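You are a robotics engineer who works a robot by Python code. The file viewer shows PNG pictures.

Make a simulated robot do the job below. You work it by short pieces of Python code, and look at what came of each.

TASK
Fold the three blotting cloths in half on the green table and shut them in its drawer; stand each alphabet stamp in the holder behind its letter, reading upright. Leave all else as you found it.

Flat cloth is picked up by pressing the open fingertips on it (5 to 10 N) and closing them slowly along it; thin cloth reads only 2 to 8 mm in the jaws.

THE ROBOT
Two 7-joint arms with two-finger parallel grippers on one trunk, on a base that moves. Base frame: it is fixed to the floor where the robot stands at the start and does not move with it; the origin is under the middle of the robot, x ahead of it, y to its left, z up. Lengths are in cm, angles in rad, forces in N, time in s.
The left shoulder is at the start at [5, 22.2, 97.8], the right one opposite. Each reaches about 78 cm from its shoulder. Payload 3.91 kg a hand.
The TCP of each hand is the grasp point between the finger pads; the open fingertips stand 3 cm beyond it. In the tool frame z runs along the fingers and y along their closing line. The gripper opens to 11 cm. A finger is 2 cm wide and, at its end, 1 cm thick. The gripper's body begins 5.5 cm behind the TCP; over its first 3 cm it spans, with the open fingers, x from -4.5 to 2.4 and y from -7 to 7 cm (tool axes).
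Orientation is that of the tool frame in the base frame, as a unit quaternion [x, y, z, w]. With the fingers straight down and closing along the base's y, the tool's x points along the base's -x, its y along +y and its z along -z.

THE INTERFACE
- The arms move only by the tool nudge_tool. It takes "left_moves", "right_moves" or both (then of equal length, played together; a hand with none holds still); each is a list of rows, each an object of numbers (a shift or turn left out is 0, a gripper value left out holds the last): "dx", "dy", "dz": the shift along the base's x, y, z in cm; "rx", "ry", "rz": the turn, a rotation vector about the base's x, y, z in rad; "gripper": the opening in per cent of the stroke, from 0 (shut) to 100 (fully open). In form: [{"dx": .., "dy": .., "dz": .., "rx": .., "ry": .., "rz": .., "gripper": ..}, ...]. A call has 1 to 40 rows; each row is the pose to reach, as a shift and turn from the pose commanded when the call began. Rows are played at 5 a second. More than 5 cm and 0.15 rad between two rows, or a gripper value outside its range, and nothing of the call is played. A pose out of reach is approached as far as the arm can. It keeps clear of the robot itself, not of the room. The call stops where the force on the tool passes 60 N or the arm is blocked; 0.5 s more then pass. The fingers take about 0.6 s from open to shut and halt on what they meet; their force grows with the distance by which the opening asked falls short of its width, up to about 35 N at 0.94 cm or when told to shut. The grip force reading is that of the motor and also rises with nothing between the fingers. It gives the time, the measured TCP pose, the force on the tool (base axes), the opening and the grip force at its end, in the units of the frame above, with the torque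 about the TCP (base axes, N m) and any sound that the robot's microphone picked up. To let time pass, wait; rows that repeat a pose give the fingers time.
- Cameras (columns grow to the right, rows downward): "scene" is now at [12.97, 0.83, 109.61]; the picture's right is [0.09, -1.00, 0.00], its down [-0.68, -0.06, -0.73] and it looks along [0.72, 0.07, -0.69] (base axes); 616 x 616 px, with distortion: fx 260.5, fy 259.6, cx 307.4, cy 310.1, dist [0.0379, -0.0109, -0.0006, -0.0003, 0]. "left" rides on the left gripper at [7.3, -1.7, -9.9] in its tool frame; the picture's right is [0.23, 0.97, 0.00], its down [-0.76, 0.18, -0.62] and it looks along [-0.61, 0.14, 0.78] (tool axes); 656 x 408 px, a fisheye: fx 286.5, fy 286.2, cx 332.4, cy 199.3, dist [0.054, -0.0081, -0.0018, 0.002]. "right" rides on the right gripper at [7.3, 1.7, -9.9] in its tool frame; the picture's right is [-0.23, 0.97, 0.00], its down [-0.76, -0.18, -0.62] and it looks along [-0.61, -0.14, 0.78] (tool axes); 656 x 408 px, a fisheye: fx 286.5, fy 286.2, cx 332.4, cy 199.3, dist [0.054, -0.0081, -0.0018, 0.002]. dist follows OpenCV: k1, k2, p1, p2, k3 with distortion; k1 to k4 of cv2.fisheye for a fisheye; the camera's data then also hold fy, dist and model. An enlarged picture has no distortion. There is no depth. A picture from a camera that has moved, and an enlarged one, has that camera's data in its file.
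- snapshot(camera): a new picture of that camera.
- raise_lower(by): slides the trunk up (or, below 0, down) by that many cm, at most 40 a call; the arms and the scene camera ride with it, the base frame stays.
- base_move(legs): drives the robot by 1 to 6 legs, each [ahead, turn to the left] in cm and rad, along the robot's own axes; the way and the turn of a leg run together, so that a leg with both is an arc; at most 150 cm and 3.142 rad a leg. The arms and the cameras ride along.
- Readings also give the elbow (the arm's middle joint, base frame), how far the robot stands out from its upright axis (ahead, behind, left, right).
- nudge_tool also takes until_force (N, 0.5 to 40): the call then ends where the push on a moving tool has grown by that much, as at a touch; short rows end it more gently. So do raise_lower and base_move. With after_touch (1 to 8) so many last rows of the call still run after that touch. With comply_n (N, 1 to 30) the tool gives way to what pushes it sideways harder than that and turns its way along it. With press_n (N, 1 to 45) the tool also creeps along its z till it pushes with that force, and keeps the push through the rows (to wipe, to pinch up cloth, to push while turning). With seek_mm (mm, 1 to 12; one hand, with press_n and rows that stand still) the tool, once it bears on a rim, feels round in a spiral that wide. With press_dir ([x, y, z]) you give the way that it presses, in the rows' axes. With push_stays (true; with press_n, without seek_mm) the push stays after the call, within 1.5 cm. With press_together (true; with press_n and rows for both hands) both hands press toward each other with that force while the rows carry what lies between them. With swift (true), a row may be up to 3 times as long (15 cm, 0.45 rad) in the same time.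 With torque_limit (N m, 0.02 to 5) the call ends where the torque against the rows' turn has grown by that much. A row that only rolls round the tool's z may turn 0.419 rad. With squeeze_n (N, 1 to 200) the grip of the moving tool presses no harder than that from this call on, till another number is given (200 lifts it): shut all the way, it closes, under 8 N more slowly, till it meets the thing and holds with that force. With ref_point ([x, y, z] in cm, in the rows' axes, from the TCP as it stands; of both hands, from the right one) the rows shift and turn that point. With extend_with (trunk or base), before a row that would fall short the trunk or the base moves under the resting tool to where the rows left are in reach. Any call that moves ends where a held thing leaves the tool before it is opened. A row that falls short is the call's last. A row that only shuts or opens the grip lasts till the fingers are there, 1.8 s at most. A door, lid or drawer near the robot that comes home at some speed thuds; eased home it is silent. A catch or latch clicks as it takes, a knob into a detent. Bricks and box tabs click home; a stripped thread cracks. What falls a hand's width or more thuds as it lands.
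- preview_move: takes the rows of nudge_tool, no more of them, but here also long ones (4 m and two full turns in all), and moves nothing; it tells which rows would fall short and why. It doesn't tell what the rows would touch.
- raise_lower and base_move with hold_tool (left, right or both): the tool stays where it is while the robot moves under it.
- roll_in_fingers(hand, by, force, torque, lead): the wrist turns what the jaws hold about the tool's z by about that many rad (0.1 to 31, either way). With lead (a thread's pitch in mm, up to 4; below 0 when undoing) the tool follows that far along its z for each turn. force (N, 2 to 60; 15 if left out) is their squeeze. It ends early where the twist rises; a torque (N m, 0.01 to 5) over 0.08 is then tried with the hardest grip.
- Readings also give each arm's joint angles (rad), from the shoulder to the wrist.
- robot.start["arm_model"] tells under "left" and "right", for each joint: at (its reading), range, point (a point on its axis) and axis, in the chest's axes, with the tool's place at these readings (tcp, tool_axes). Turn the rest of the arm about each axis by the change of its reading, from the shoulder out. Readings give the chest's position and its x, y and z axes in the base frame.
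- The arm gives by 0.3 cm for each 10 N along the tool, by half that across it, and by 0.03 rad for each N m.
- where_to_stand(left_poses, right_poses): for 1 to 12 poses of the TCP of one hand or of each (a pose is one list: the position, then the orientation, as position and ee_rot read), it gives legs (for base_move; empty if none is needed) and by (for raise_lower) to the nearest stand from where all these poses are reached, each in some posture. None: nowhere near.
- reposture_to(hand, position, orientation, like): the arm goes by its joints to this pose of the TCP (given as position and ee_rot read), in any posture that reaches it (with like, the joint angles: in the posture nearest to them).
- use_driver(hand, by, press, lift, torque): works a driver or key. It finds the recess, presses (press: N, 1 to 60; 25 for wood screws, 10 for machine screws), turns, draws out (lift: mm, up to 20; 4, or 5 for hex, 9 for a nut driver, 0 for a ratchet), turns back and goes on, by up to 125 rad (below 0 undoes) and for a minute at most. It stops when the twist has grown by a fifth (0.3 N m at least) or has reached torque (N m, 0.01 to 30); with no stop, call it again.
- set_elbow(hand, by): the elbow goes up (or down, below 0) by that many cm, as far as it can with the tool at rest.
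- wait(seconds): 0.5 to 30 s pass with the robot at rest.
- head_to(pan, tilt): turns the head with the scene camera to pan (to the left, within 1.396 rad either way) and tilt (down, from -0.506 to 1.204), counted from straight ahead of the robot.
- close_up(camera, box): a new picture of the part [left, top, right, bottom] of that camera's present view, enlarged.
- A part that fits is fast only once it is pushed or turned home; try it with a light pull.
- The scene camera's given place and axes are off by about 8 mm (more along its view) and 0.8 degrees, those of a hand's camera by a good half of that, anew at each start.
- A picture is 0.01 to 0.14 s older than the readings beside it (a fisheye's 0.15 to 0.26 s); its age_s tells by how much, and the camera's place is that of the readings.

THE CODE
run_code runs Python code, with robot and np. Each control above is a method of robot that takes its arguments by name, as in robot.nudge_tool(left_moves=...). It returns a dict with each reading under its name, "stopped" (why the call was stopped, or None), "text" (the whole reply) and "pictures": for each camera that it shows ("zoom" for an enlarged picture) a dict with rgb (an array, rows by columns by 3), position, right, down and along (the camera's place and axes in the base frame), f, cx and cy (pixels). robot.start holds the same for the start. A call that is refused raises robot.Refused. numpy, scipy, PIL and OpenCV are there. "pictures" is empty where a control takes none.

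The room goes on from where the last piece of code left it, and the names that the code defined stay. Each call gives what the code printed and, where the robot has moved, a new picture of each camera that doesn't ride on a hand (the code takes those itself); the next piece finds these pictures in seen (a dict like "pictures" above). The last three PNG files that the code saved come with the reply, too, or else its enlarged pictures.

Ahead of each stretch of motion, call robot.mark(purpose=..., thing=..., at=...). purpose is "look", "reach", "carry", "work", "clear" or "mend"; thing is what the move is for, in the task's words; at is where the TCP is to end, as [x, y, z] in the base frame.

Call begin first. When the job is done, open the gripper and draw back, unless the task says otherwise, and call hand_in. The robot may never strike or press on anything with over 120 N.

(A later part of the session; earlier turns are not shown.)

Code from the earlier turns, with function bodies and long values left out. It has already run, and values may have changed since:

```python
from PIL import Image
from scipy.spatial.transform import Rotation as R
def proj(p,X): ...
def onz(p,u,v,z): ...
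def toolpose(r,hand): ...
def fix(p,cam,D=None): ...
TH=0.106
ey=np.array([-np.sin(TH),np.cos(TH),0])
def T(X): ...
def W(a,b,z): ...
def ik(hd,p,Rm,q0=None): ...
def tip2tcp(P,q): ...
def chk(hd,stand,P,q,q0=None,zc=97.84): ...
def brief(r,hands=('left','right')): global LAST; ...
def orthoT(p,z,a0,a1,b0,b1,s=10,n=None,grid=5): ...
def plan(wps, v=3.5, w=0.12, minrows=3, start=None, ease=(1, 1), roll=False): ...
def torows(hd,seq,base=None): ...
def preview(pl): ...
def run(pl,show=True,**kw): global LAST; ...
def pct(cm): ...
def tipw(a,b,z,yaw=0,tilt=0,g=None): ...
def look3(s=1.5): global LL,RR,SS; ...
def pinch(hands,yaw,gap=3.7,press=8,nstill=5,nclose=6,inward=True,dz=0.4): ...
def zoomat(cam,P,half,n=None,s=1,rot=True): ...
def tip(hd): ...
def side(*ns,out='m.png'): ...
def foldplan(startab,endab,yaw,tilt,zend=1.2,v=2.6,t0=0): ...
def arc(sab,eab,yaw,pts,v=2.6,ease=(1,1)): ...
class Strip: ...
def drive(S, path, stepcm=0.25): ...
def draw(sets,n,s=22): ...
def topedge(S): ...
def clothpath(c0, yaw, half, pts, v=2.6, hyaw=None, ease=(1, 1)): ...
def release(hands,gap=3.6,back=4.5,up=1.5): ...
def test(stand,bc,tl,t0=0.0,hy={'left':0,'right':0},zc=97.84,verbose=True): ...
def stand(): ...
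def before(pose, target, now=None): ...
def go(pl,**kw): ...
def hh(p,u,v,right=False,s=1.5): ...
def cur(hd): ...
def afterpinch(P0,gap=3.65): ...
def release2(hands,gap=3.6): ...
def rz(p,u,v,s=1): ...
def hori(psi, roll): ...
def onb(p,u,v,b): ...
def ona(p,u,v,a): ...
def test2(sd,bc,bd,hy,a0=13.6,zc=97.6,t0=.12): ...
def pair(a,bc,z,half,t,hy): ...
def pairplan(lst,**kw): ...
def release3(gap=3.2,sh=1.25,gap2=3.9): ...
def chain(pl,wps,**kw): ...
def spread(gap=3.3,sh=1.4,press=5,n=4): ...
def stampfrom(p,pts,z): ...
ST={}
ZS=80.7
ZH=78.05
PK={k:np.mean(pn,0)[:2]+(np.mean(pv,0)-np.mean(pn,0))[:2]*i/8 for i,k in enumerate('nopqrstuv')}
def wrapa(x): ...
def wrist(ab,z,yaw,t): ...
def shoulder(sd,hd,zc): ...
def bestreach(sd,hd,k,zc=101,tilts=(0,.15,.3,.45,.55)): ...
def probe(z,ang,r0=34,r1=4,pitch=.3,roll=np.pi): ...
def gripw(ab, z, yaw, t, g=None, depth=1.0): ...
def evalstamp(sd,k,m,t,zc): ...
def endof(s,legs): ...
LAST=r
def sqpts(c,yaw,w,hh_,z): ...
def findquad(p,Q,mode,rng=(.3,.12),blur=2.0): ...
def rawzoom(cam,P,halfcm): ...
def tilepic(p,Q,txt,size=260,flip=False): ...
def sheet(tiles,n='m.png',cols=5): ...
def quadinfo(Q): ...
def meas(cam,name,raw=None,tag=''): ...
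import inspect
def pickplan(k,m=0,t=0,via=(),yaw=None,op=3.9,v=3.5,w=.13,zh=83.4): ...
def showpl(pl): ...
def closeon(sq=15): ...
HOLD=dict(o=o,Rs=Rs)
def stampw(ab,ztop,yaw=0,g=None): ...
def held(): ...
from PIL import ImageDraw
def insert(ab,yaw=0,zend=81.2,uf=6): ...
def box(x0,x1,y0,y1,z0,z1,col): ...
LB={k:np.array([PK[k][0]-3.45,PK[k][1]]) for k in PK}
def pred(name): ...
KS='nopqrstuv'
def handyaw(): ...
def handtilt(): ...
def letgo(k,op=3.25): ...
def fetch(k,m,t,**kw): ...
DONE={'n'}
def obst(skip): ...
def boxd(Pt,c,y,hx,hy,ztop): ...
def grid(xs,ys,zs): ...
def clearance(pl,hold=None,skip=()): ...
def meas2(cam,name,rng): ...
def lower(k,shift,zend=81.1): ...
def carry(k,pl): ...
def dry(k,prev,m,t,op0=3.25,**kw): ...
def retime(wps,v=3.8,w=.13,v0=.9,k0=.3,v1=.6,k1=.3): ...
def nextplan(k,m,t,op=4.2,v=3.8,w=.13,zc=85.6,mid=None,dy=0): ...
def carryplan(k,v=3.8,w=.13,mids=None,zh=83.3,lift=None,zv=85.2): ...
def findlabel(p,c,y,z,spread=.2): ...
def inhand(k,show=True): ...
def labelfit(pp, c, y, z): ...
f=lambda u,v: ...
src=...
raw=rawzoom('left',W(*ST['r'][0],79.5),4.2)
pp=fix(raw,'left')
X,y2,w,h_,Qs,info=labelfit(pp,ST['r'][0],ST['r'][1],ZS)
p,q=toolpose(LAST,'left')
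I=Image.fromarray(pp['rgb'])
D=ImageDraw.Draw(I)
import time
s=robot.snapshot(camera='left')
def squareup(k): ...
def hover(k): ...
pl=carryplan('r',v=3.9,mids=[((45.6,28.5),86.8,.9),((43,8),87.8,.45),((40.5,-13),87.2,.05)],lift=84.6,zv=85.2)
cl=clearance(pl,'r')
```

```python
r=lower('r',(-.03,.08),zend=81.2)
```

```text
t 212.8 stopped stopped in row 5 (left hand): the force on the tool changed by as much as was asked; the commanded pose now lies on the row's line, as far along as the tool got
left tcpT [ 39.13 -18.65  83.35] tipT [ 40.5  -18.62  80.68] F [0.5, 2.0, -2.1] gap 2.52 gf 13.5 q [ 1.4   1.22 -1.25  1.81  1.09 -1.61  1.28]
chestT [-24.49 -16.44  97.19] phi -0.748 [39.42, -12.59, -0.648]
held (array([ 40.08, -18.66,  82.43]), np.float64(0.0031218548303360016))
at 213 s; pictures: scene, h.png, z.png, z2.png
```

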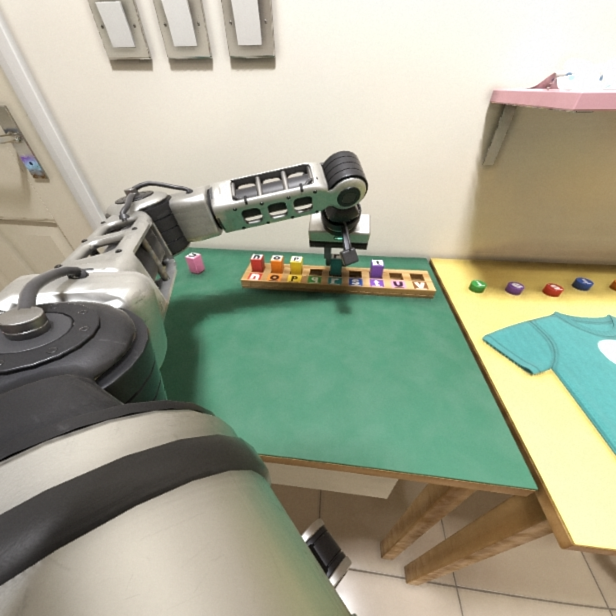

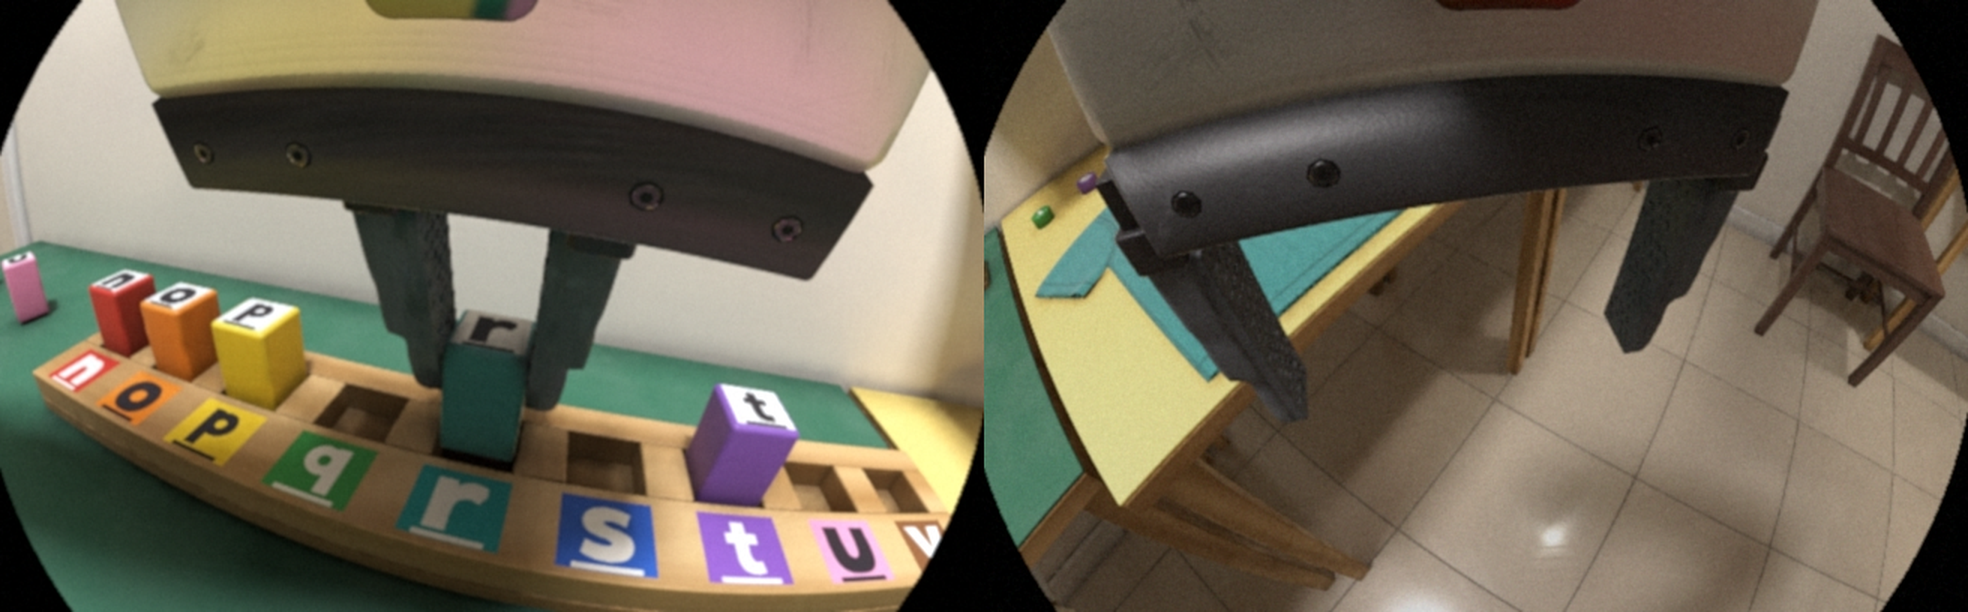

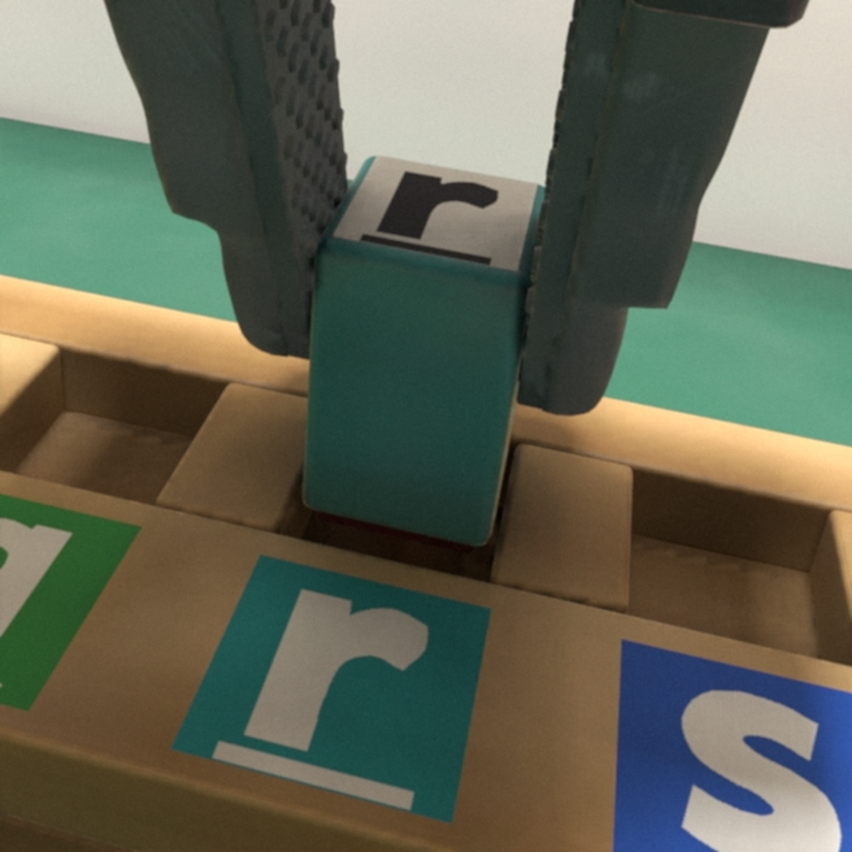

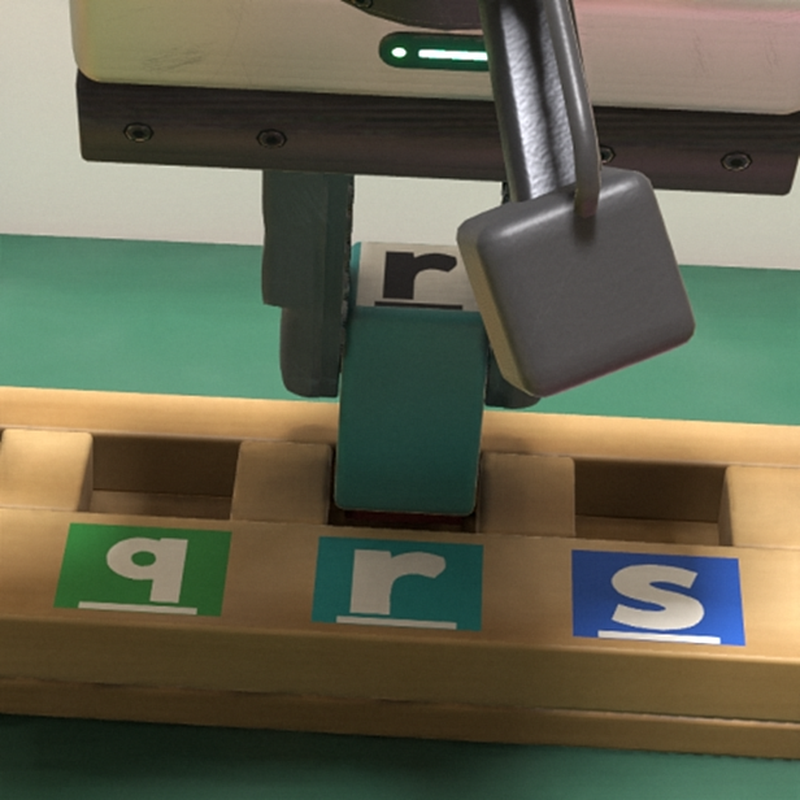

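```python
sh=hover('r')
z=zoomat('left',W(*PK['r'],78.8),55)
I=Image.fromarray(z['rgb']);I=I.point(lambda v:255*(v/255)**.55);I.rotate(180).resize((1312,1312),Image.LANCZOS).save('z2.png')
```

```text
Lp off [0.08 0.14] yaw 0.0 3.04 2.79 True
Pq off [0.02 0.05] yaw -0.0 2.85 2.9 True
Lq off [0.07 0.1 ] yaw 0.0 3.02 2.79 True
Lr off [0.06 0.06] yaw 0.0 3.02 2.79 True
Ps off [0.01 0.05] yaw 0.0 2.85 2.9 True
Ls off [0.06 0.03] yaw -0.0 3.02 2.8 True
Lt off [ 0.05 -0.01] yaw 0.0 3.02 2.8 True
held [ 40.08 -18.66  82.43] 0.18 seen [ 40.05 -18.64] 0.1 2.25 2.01
n 5 scale 1.0085 off [-0.01  0.05] shift [0.08 0.03] by pose [0.05 0.05] pose-plan [-0.05 -0.  ]
at 213 s; pictures: z.png, m.png, z2.png
```

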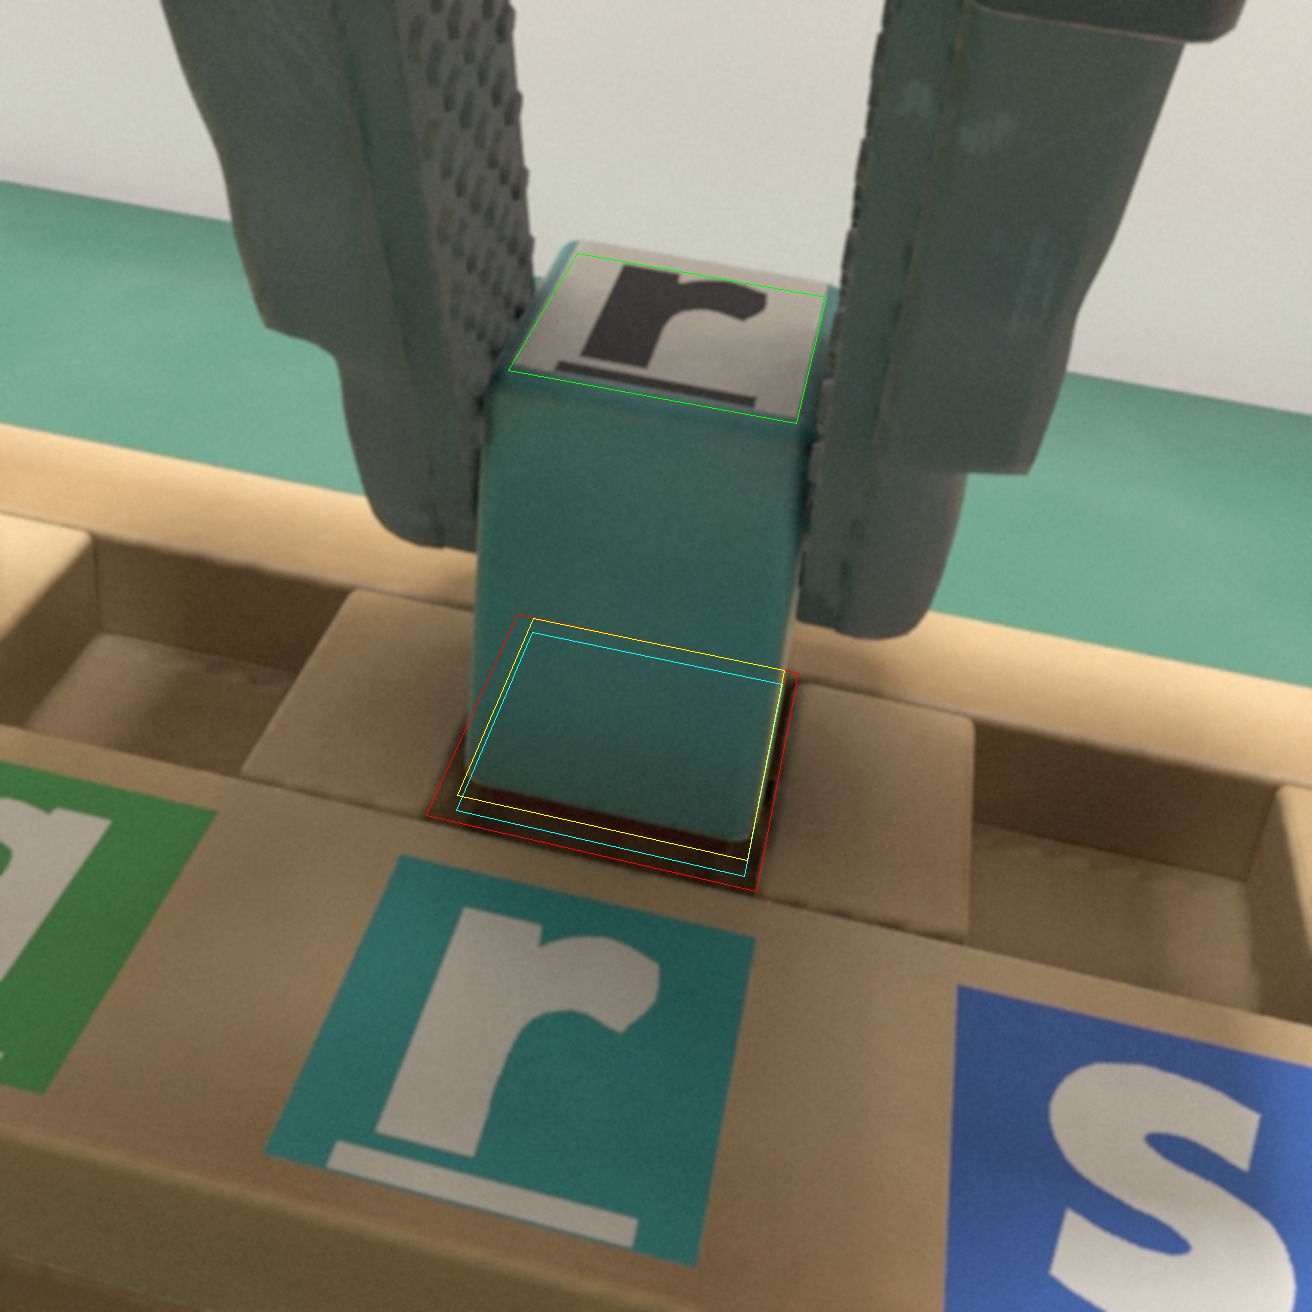

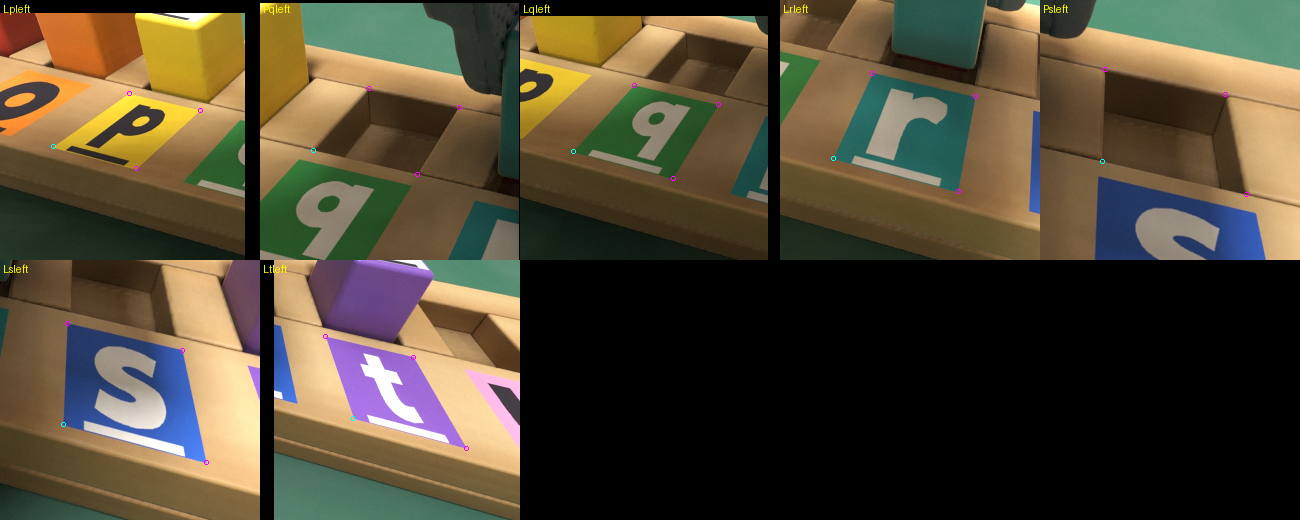

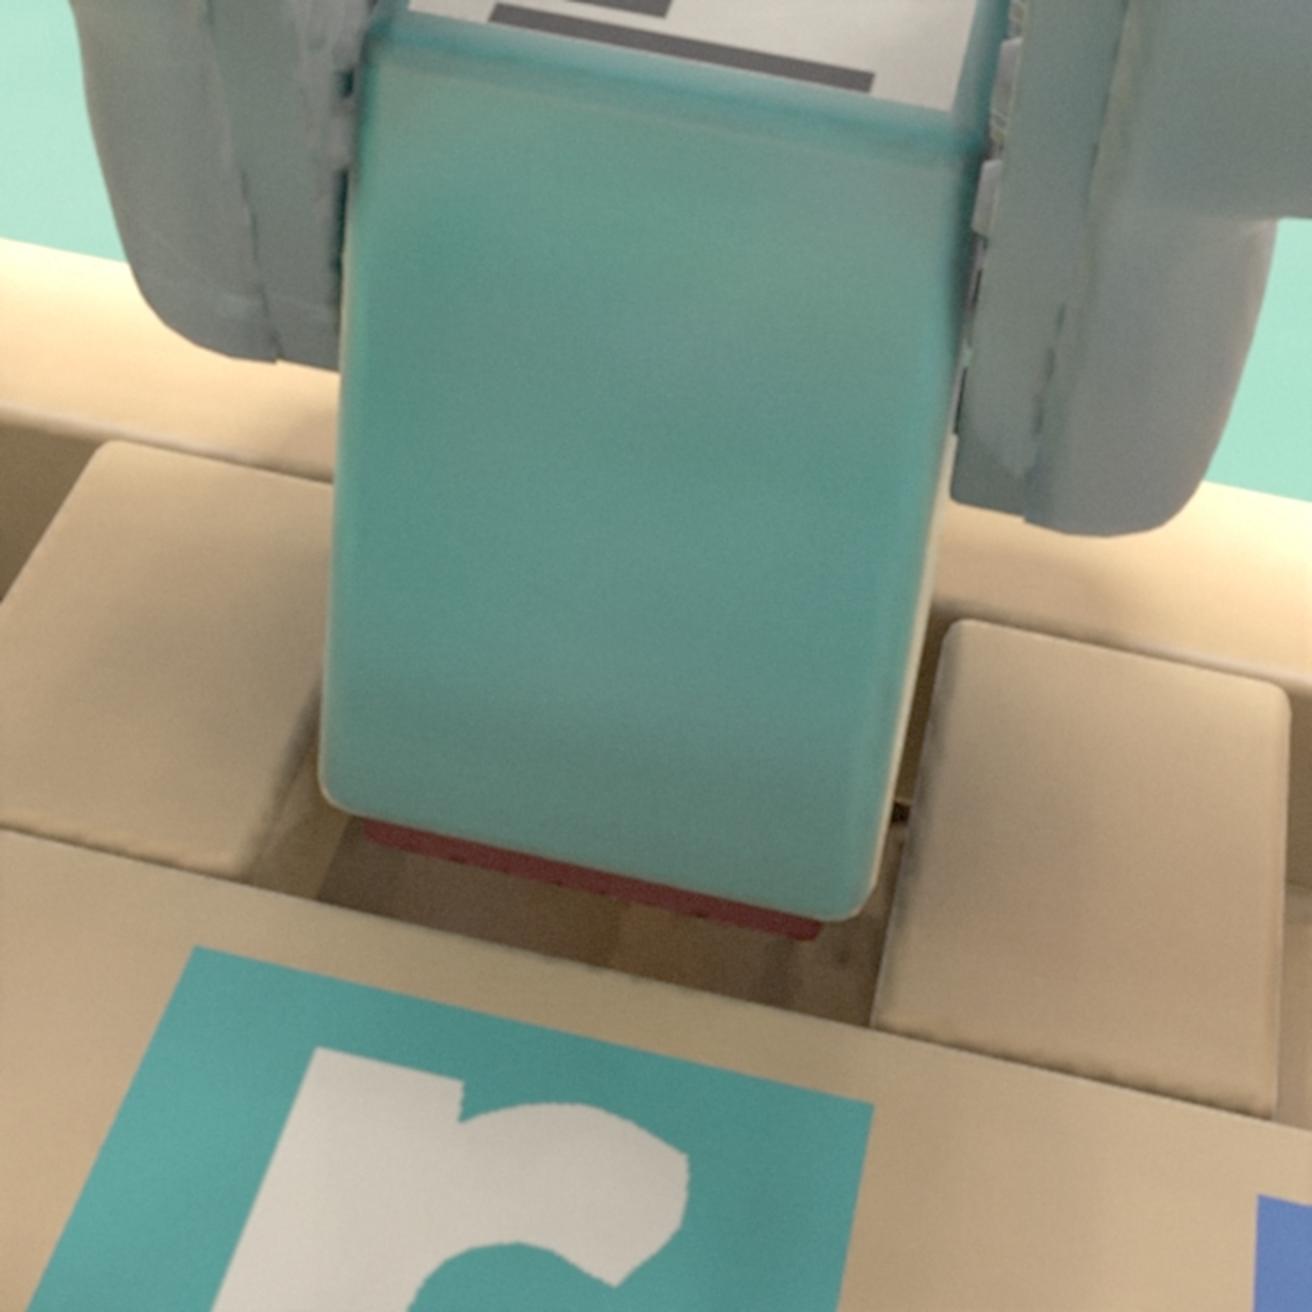

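```python
p,q=toolpose(LAST,'left');HOLD['Rs']=q.inv()*R.from_rotvec(-.03*ey)*q*HOLD['Rs']
c,y=held();ab=c[:2]+[-.14,.02]
robot.mark(purpose='mend',thing='alphabet stamp r',at=[float(x) for x in stampw(ab,81.4)[0]])
pl={'left':[stampw(ab,zz,0,0.0) for zz in (c[2]+.05,c[2]-.2,c[2]-.6,c[2]-.95,81.15)]}
r=run(pl,until_force=6);print(held());look3()
z=zoomat('left',W(*PK['r'],79.8),100,'z.png',1.3);z2=zoomat('scene',W(*PK['r'],80),32,'z2.png',1.3)
```

```text
t 214.2 stopped stopped in row 4 (left hand): the force on the tool changed by as much as was asked; the commanded pose now lies on the row's line, as far along as the tool got
left tcpT [ 39.03 -18.53  83.24] tipT [ 40.34 -18.52  80.54] F [-0.3, -1.2, -0.7] gap 2.52 gf 13.4 q [ 1.39  1.22 -1.25  1.8   1.11 -1.61  1.27]
chestT [-24.48 -16.43  97.19] phi -0.748 [39.42, -12.59, -0.648]
(array([ 39.97, -18.55,  82.3 ]), np.float64(-0.00045514776343580365))
at 214 s; pictures: scene, h.png, z.png, z2.png
```

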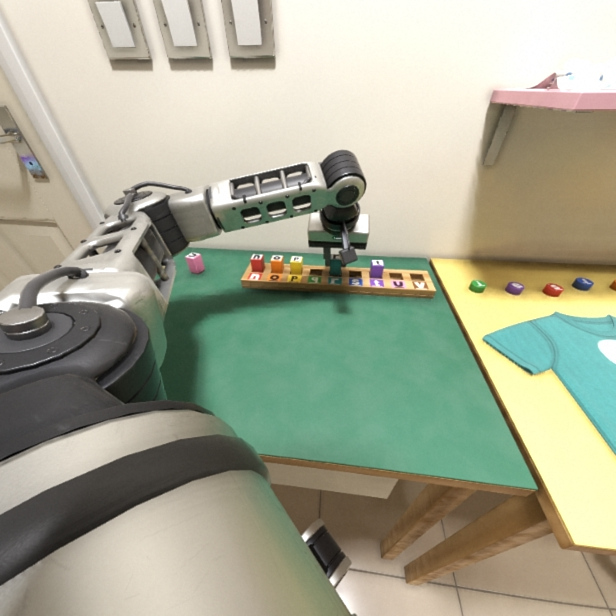

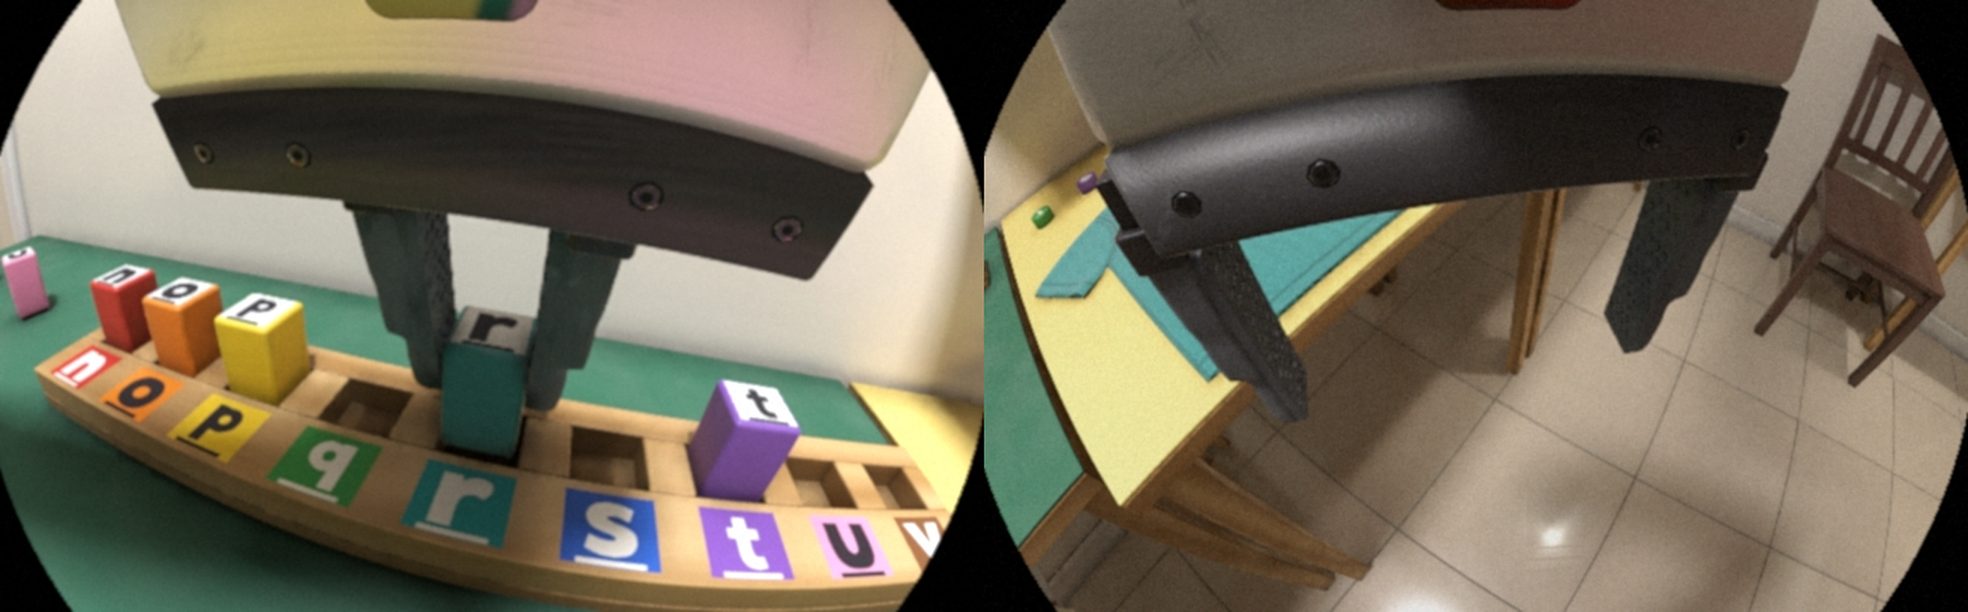

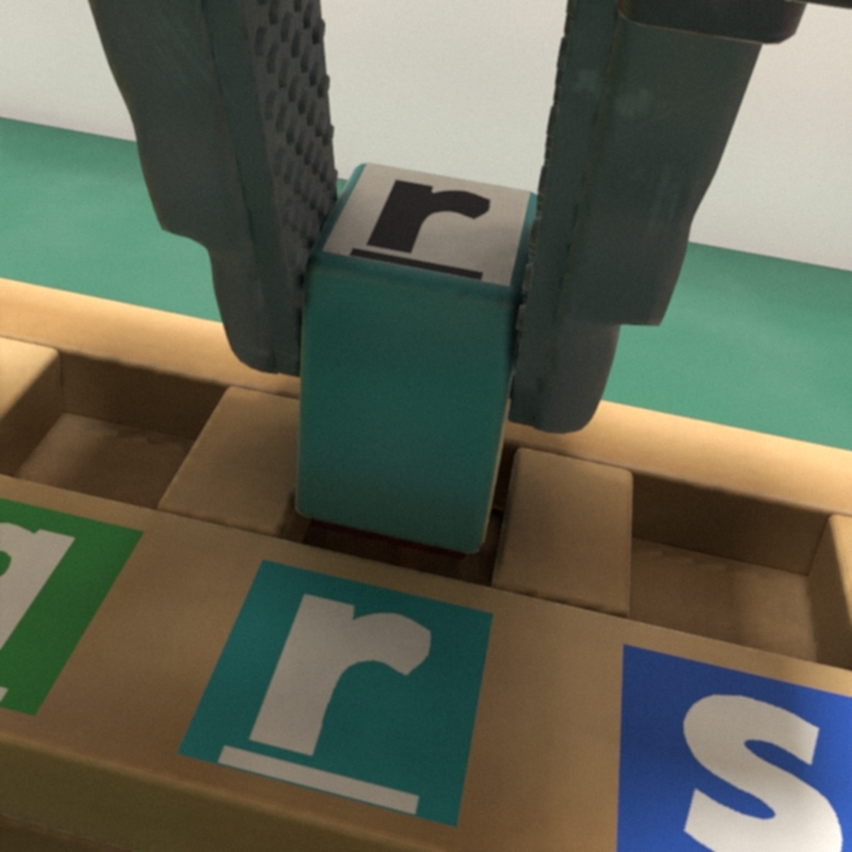

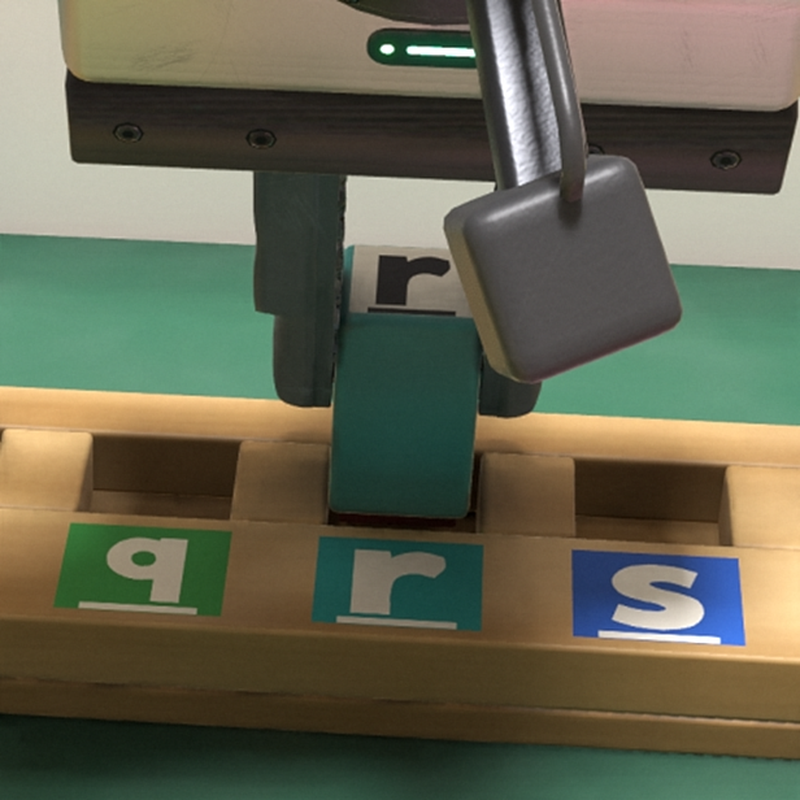

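```python
look3();z=zoomat('left',W(*PK['r'],80.3),75)
I=Image.fromarray(z['rgb']);I=I.point(lambda v:255*(v/255)**.55);I.rotate(180).resize((1312,1312),Image.LANCZOS).save('z2.png')
print(z['rgb'].shape)
for nm in ('Lq','Lr','Ls','Pq','Ps'):
    m=meas2('left',nm,(.22,.08));print(nm,m['off'],m['w'],m['h'])
```

```text
(656, 656, 3)
Lq [0.05 0.08] 3.023085508656009 2.7930964308662602
Lr [0.04 0.04] 3.02048957431057 2.793825349176217
Ls [0.03 0.  ] 3.018121921888447 2.7936120550938313
Pq [-0.01  0.03] 2.8552671887474004 2.8935202781101133
Ps [-0.02  0.03] 2.84456331169074 2.889129485551745
at 214 s; pictures: h.png, z2.png
```

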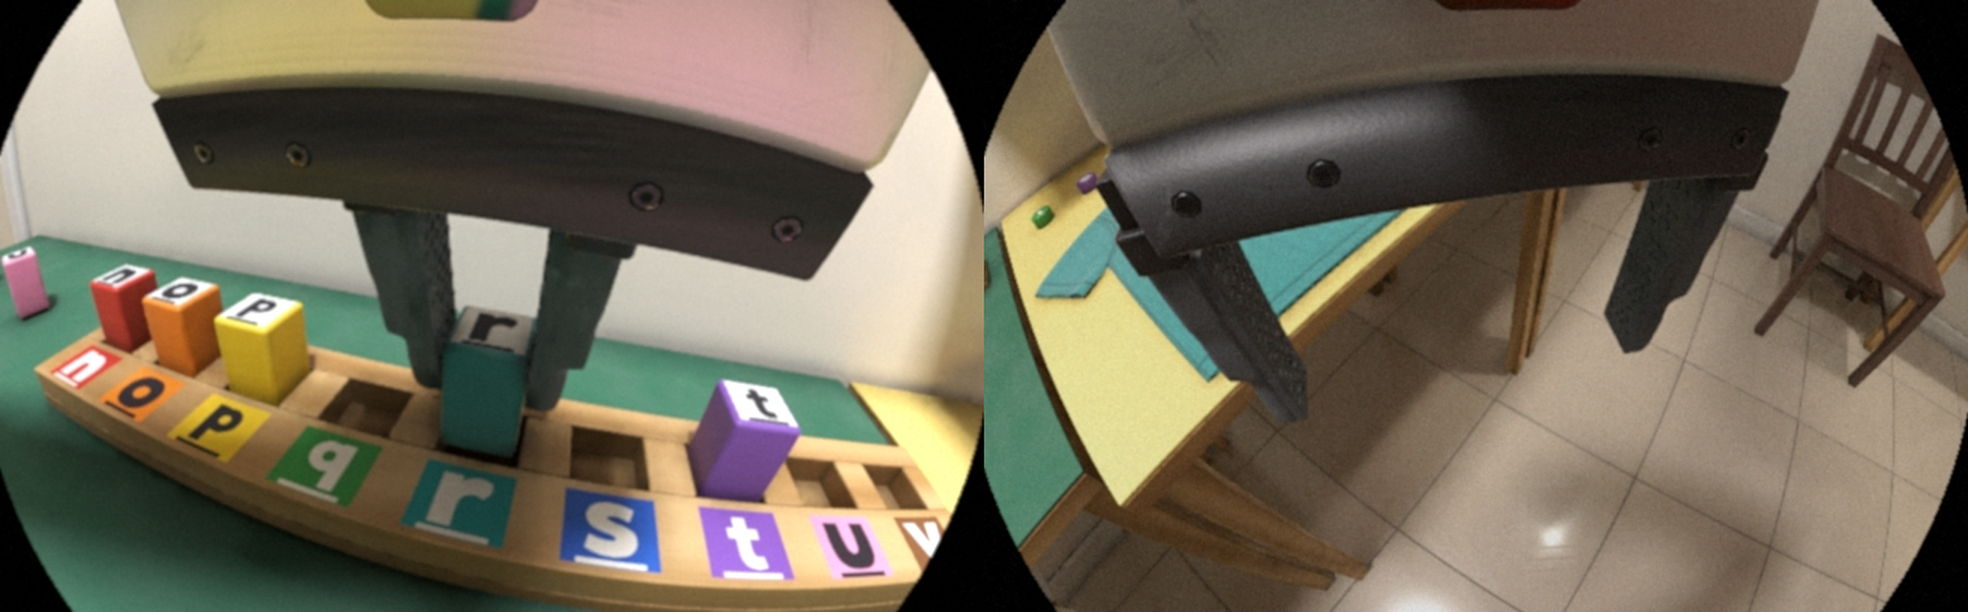

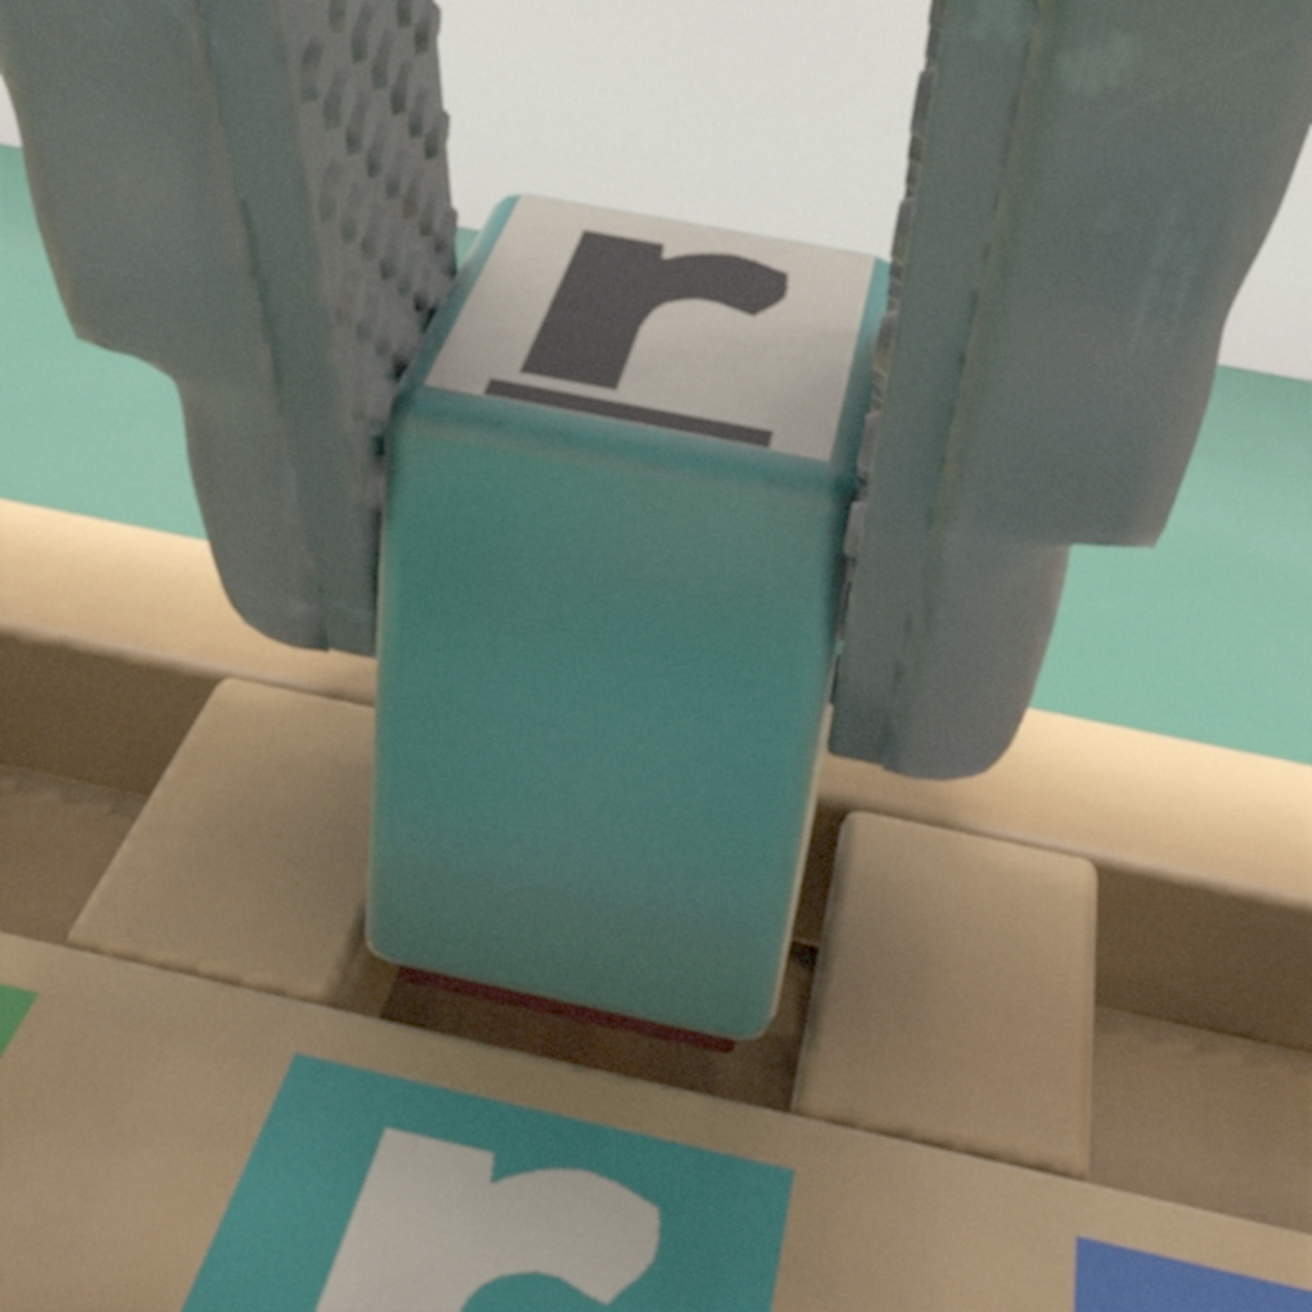

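```python
from scipy.optimize import least_squares
f=lambda u,v:np.array([(1312-u)/2-.5,(1312-v)/2-.5])
obs=np.array([f(*x) for x in [(521,195),(876,254),(830,460),(425,385),(398,980),(733,1053)]])
def model(x,lw=2.2,rw=2.2,H=4.7):
    Rw=R.from_rotvec([0,0,TH+x[4]])*R.from_rotvec([x[5],x[3],0]);L=lw/2;r_=rw/2
    return W(*x[:3])+Rw.apply([[L,L,0],[L,-L,0],[-L,-L,0],[-L,L,0],[-r_,r_,-H],[-r_,-r_,-H]]),Rw
for free in (0,1):
    def res(x):
        P,_=model(x,2.2,x[6],x[7]);return np.r_[(proj(z,P)-obs).ravel(),x[4]*100,x[5]*100,(x[6]-2.2)*(30 if not free else 1),(x[7]-4.7)*(30 if not free else 1)]
    s=least_squares(res,[40,-18.55,82.4,0,0,0,2.2,4.7]);P,Rw=model(s.x)
    print(np.round(s.x,3).tolist(),np.round(s.fun,1),'foot',T(W(*s.x[:3])+Rw.apply([0,0,-4.3])),'back edge',T(W(*s.x[:3])+Rw.apply([1.26,0,-4.3])))
print([np.round(T(onz(z,*f(*x),78.14)),2) for x in [(330,1000),(790,1110),(845,815),(230,680),(70,940)]])
```

```text
[40.118, -18.534, 82.412, -0.079, 0.007, 0.001, 2.187, 4.656] [-0.7  1.3  1.2  0.   0.7 -0.4 -0.7 -0.1 -0.4  0.  -0.  -0.8  0.7  0.1 -0.4 -1.3] foot [ 40.46 -18.53  78.13] back edge [ 41.71 -18.52  78.23]
[40.026, -18.546, 82.459, -0.068, 0.006, -0.0, 2.163, 4.568] [-0.2  0.6  0.5 -0.7 -0.2 -0.1  0.3  0.2 -0.3  0.3 -0.2 -0.4  0.6 -0.  -0.  -0.1] foot [ 40.32 -18.54  78.17] back edge [ 41.58 -18.54  78.25]
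[array([ 38.65, -17.2 ,  78.14]), array([ 38.62, -20.04,  78.14]), array([ 41.34, -20.05,  78.14]), array([ 41.4 , -15.55,  78.14]), array([ 38.65, -15.52,  78.14])]
at 214 s; pictures: none, as the robot has not moved
```

```python
p,q=toolpose(LAST,'left');x=[40.07,-18.54,82.43,-.073,.003,0]
_,Rw=model(x);HOLD['o']=q.inv().apply(W(*x[:3])-p);HOLD['Rs']=q.inv()*Rw
ab=np.array([39.98,-18.63])
robot.mark(purpose='mend',thing='alphabet stamp r',at=[float(x) for x in stampw(ab,81.4)[0]])
pl={'left':[(p+[0,0,.3],q,0.0)]+[stampw(ab,zz,0,0.0) for zz in (82.85,82.7,82.35,81.95,81.55,81.2)]}
r=run(pl,until_force=6);print(held());look3()
z=zoomat('left',W(*PK['r'],79.8),100,'z.png',1.3);z2=zoomat('scene',W(*PK['r'],80),32,'z2.png',1.3)
```

```text
t 216.0 stopped stopped in row 6 (left hand): the force on the tool changed by as much as was asked; the commanded pose now lies on the row's line, as far along as the tool got
left tcpT [ 39.03 -18.65  83.29] tipT [ 40.12 -18.64  80.5 ] F [2.2, -0.6, -0.2] gap 2.52 gf 12.5 q [ 1.4   1.2  -1.23  1.74  1.18 -1.64  1.22]
chestT [-24.48 -16.43  97.19] phi -0.748 [39.41, -12.59, -0.648]
(array([ 40.  , -18.66,  82.4 ]), np.float64(0.0022823370460041126))
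at 216 s; pictures: scene, h.png, z.png, z2.png
```

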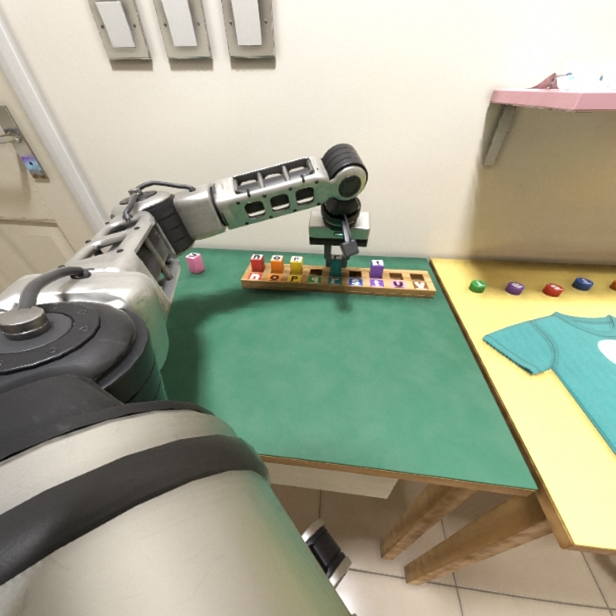

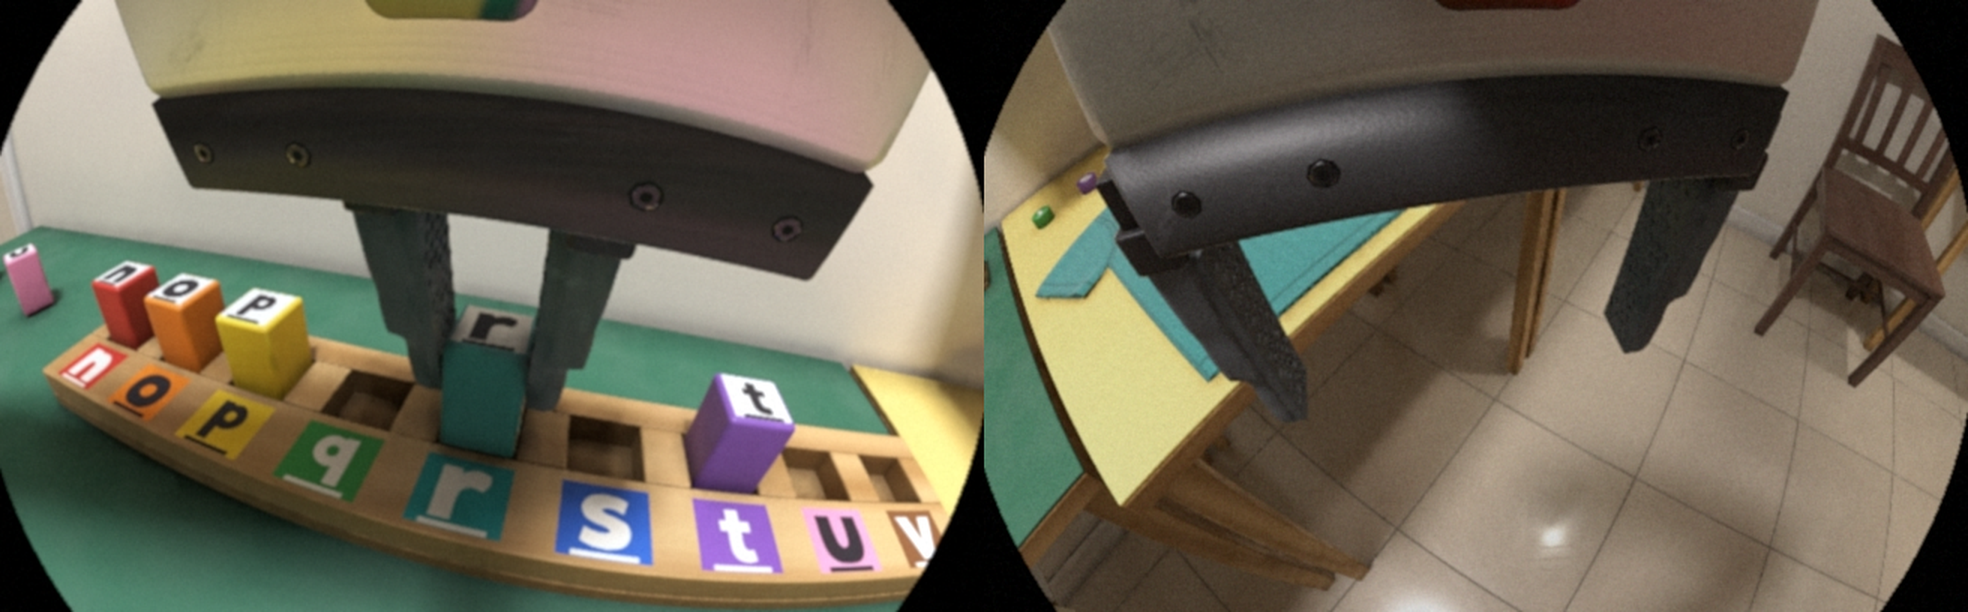

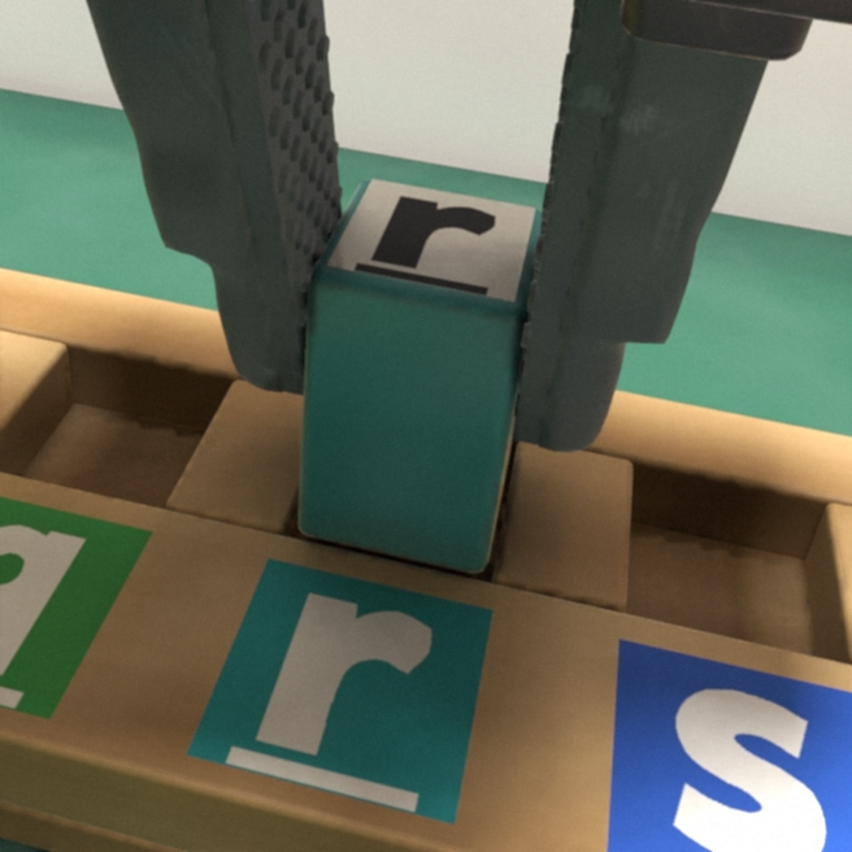

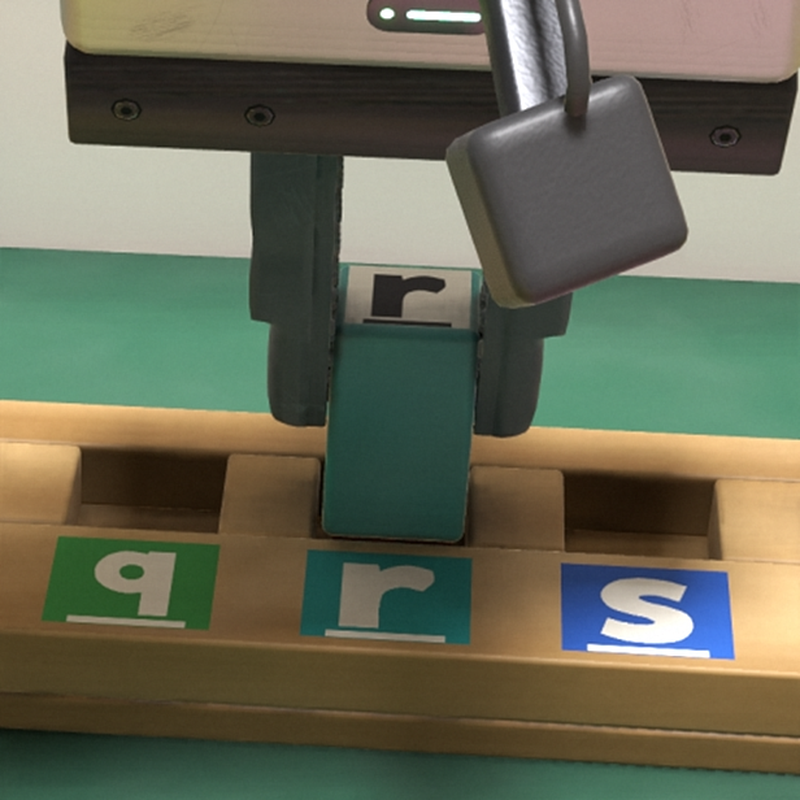

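```python
look3();z=zoomat('left',W(*PK['r'],80.3),75)
I=Image.fromarray(z['rgb']);I=I.point(lambda v:255*(v/255)**.55).rotate(180).resize((1312,1312),Image.LANCZOS)
c,y=held();p,q=toolpose(LAST,'left');Rw=q*HOLD['Rs'];print(c,(Rw*R.from_rotvec([0,0,-TH])).as_rotvec())
D=ImageDraw.Draw(I)
Pm=W(*c)+Rw.apply([[1.1,1.1,0],[1.1,-1.1,0],[-1.1,-1.1,0],[-1.1,1.1,0],[-1.09,1.09,-4.62],[-1.09,-1.09,-4.62]])
for u in 1312-(proj(z,Pm)+.5)*2: D.ellipse([u[0]-3,u[1]-3,u[0]+3,u[1]+3],outline='red')
I.save('z2.png')
zs=zoomat('scene',W(*PK['r'],78.8),16);I=Image.fromarray(zs['rgb']);I.point(lambda v:255*(v/255)**.55).resize((1232,1232),Image.LANCZOS).save('z.png')
print(LAST['text'])
```

```text
[ 40.   -18.66  82.4 ] [-0.    0.01  0.  ]
time: 216.0
left_position: [102.83, -8.2, 83.29]
left_ee_rot: [-0.051, 0.981, 0.011, 0.185]
left_ft_force: [2.2, -0.6, -0.2]
left_moment: [0.15, 0.22, 0.03]
left_finger_gap: 2.52
left_grip_force: 12.5
left_joint angles: [1.396, 1.197, -1.227, 1.737, 1.178, -1.642, 1.223]
left_elbow: [83.0, 16.2, 95.7]
right_position: [49.15, -54.86, 88.92]
right_ee_rot: [0.315, 0.949, -0.004, 0.003]
right_ft_force: [0.6, -2.1, 0.1]
right_moment: [0.28, -0.08, 0.05]
right_finger_gap: 11.0
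right_grip_force: 0.1
right_joint angles: [2.149, 1.246, -1.808, 2.19, -1.25, 1.719, -2.197]
right_elbow: [21.4, -61.4, 103.0]
left joints allow a turn about the tool's z of: [4.189, -1.745]
trunk travel left (down, up): [-21.4, 26.8]
robot x, y, heading: [39.41, -12.59, -0.648]
stands out: [52.0, 29.0, 56.0, 56.0]
chest position: [39.44, -12.71, 97.19]
chest axes: [[0.8012, -0.5984, 0.0], [0.5984, 0.8012, 0.0], [0.0001, 0.0, 1.0]]
head pan, tilt: [0.848, 0.7]
stopped in row 6 (left hand): the force on the tool changed by as much as was asked; the commanded pose now lies on the row's line, as far along as the tool got
at 216 s; pictures: h.png, z2.png, z.png
```

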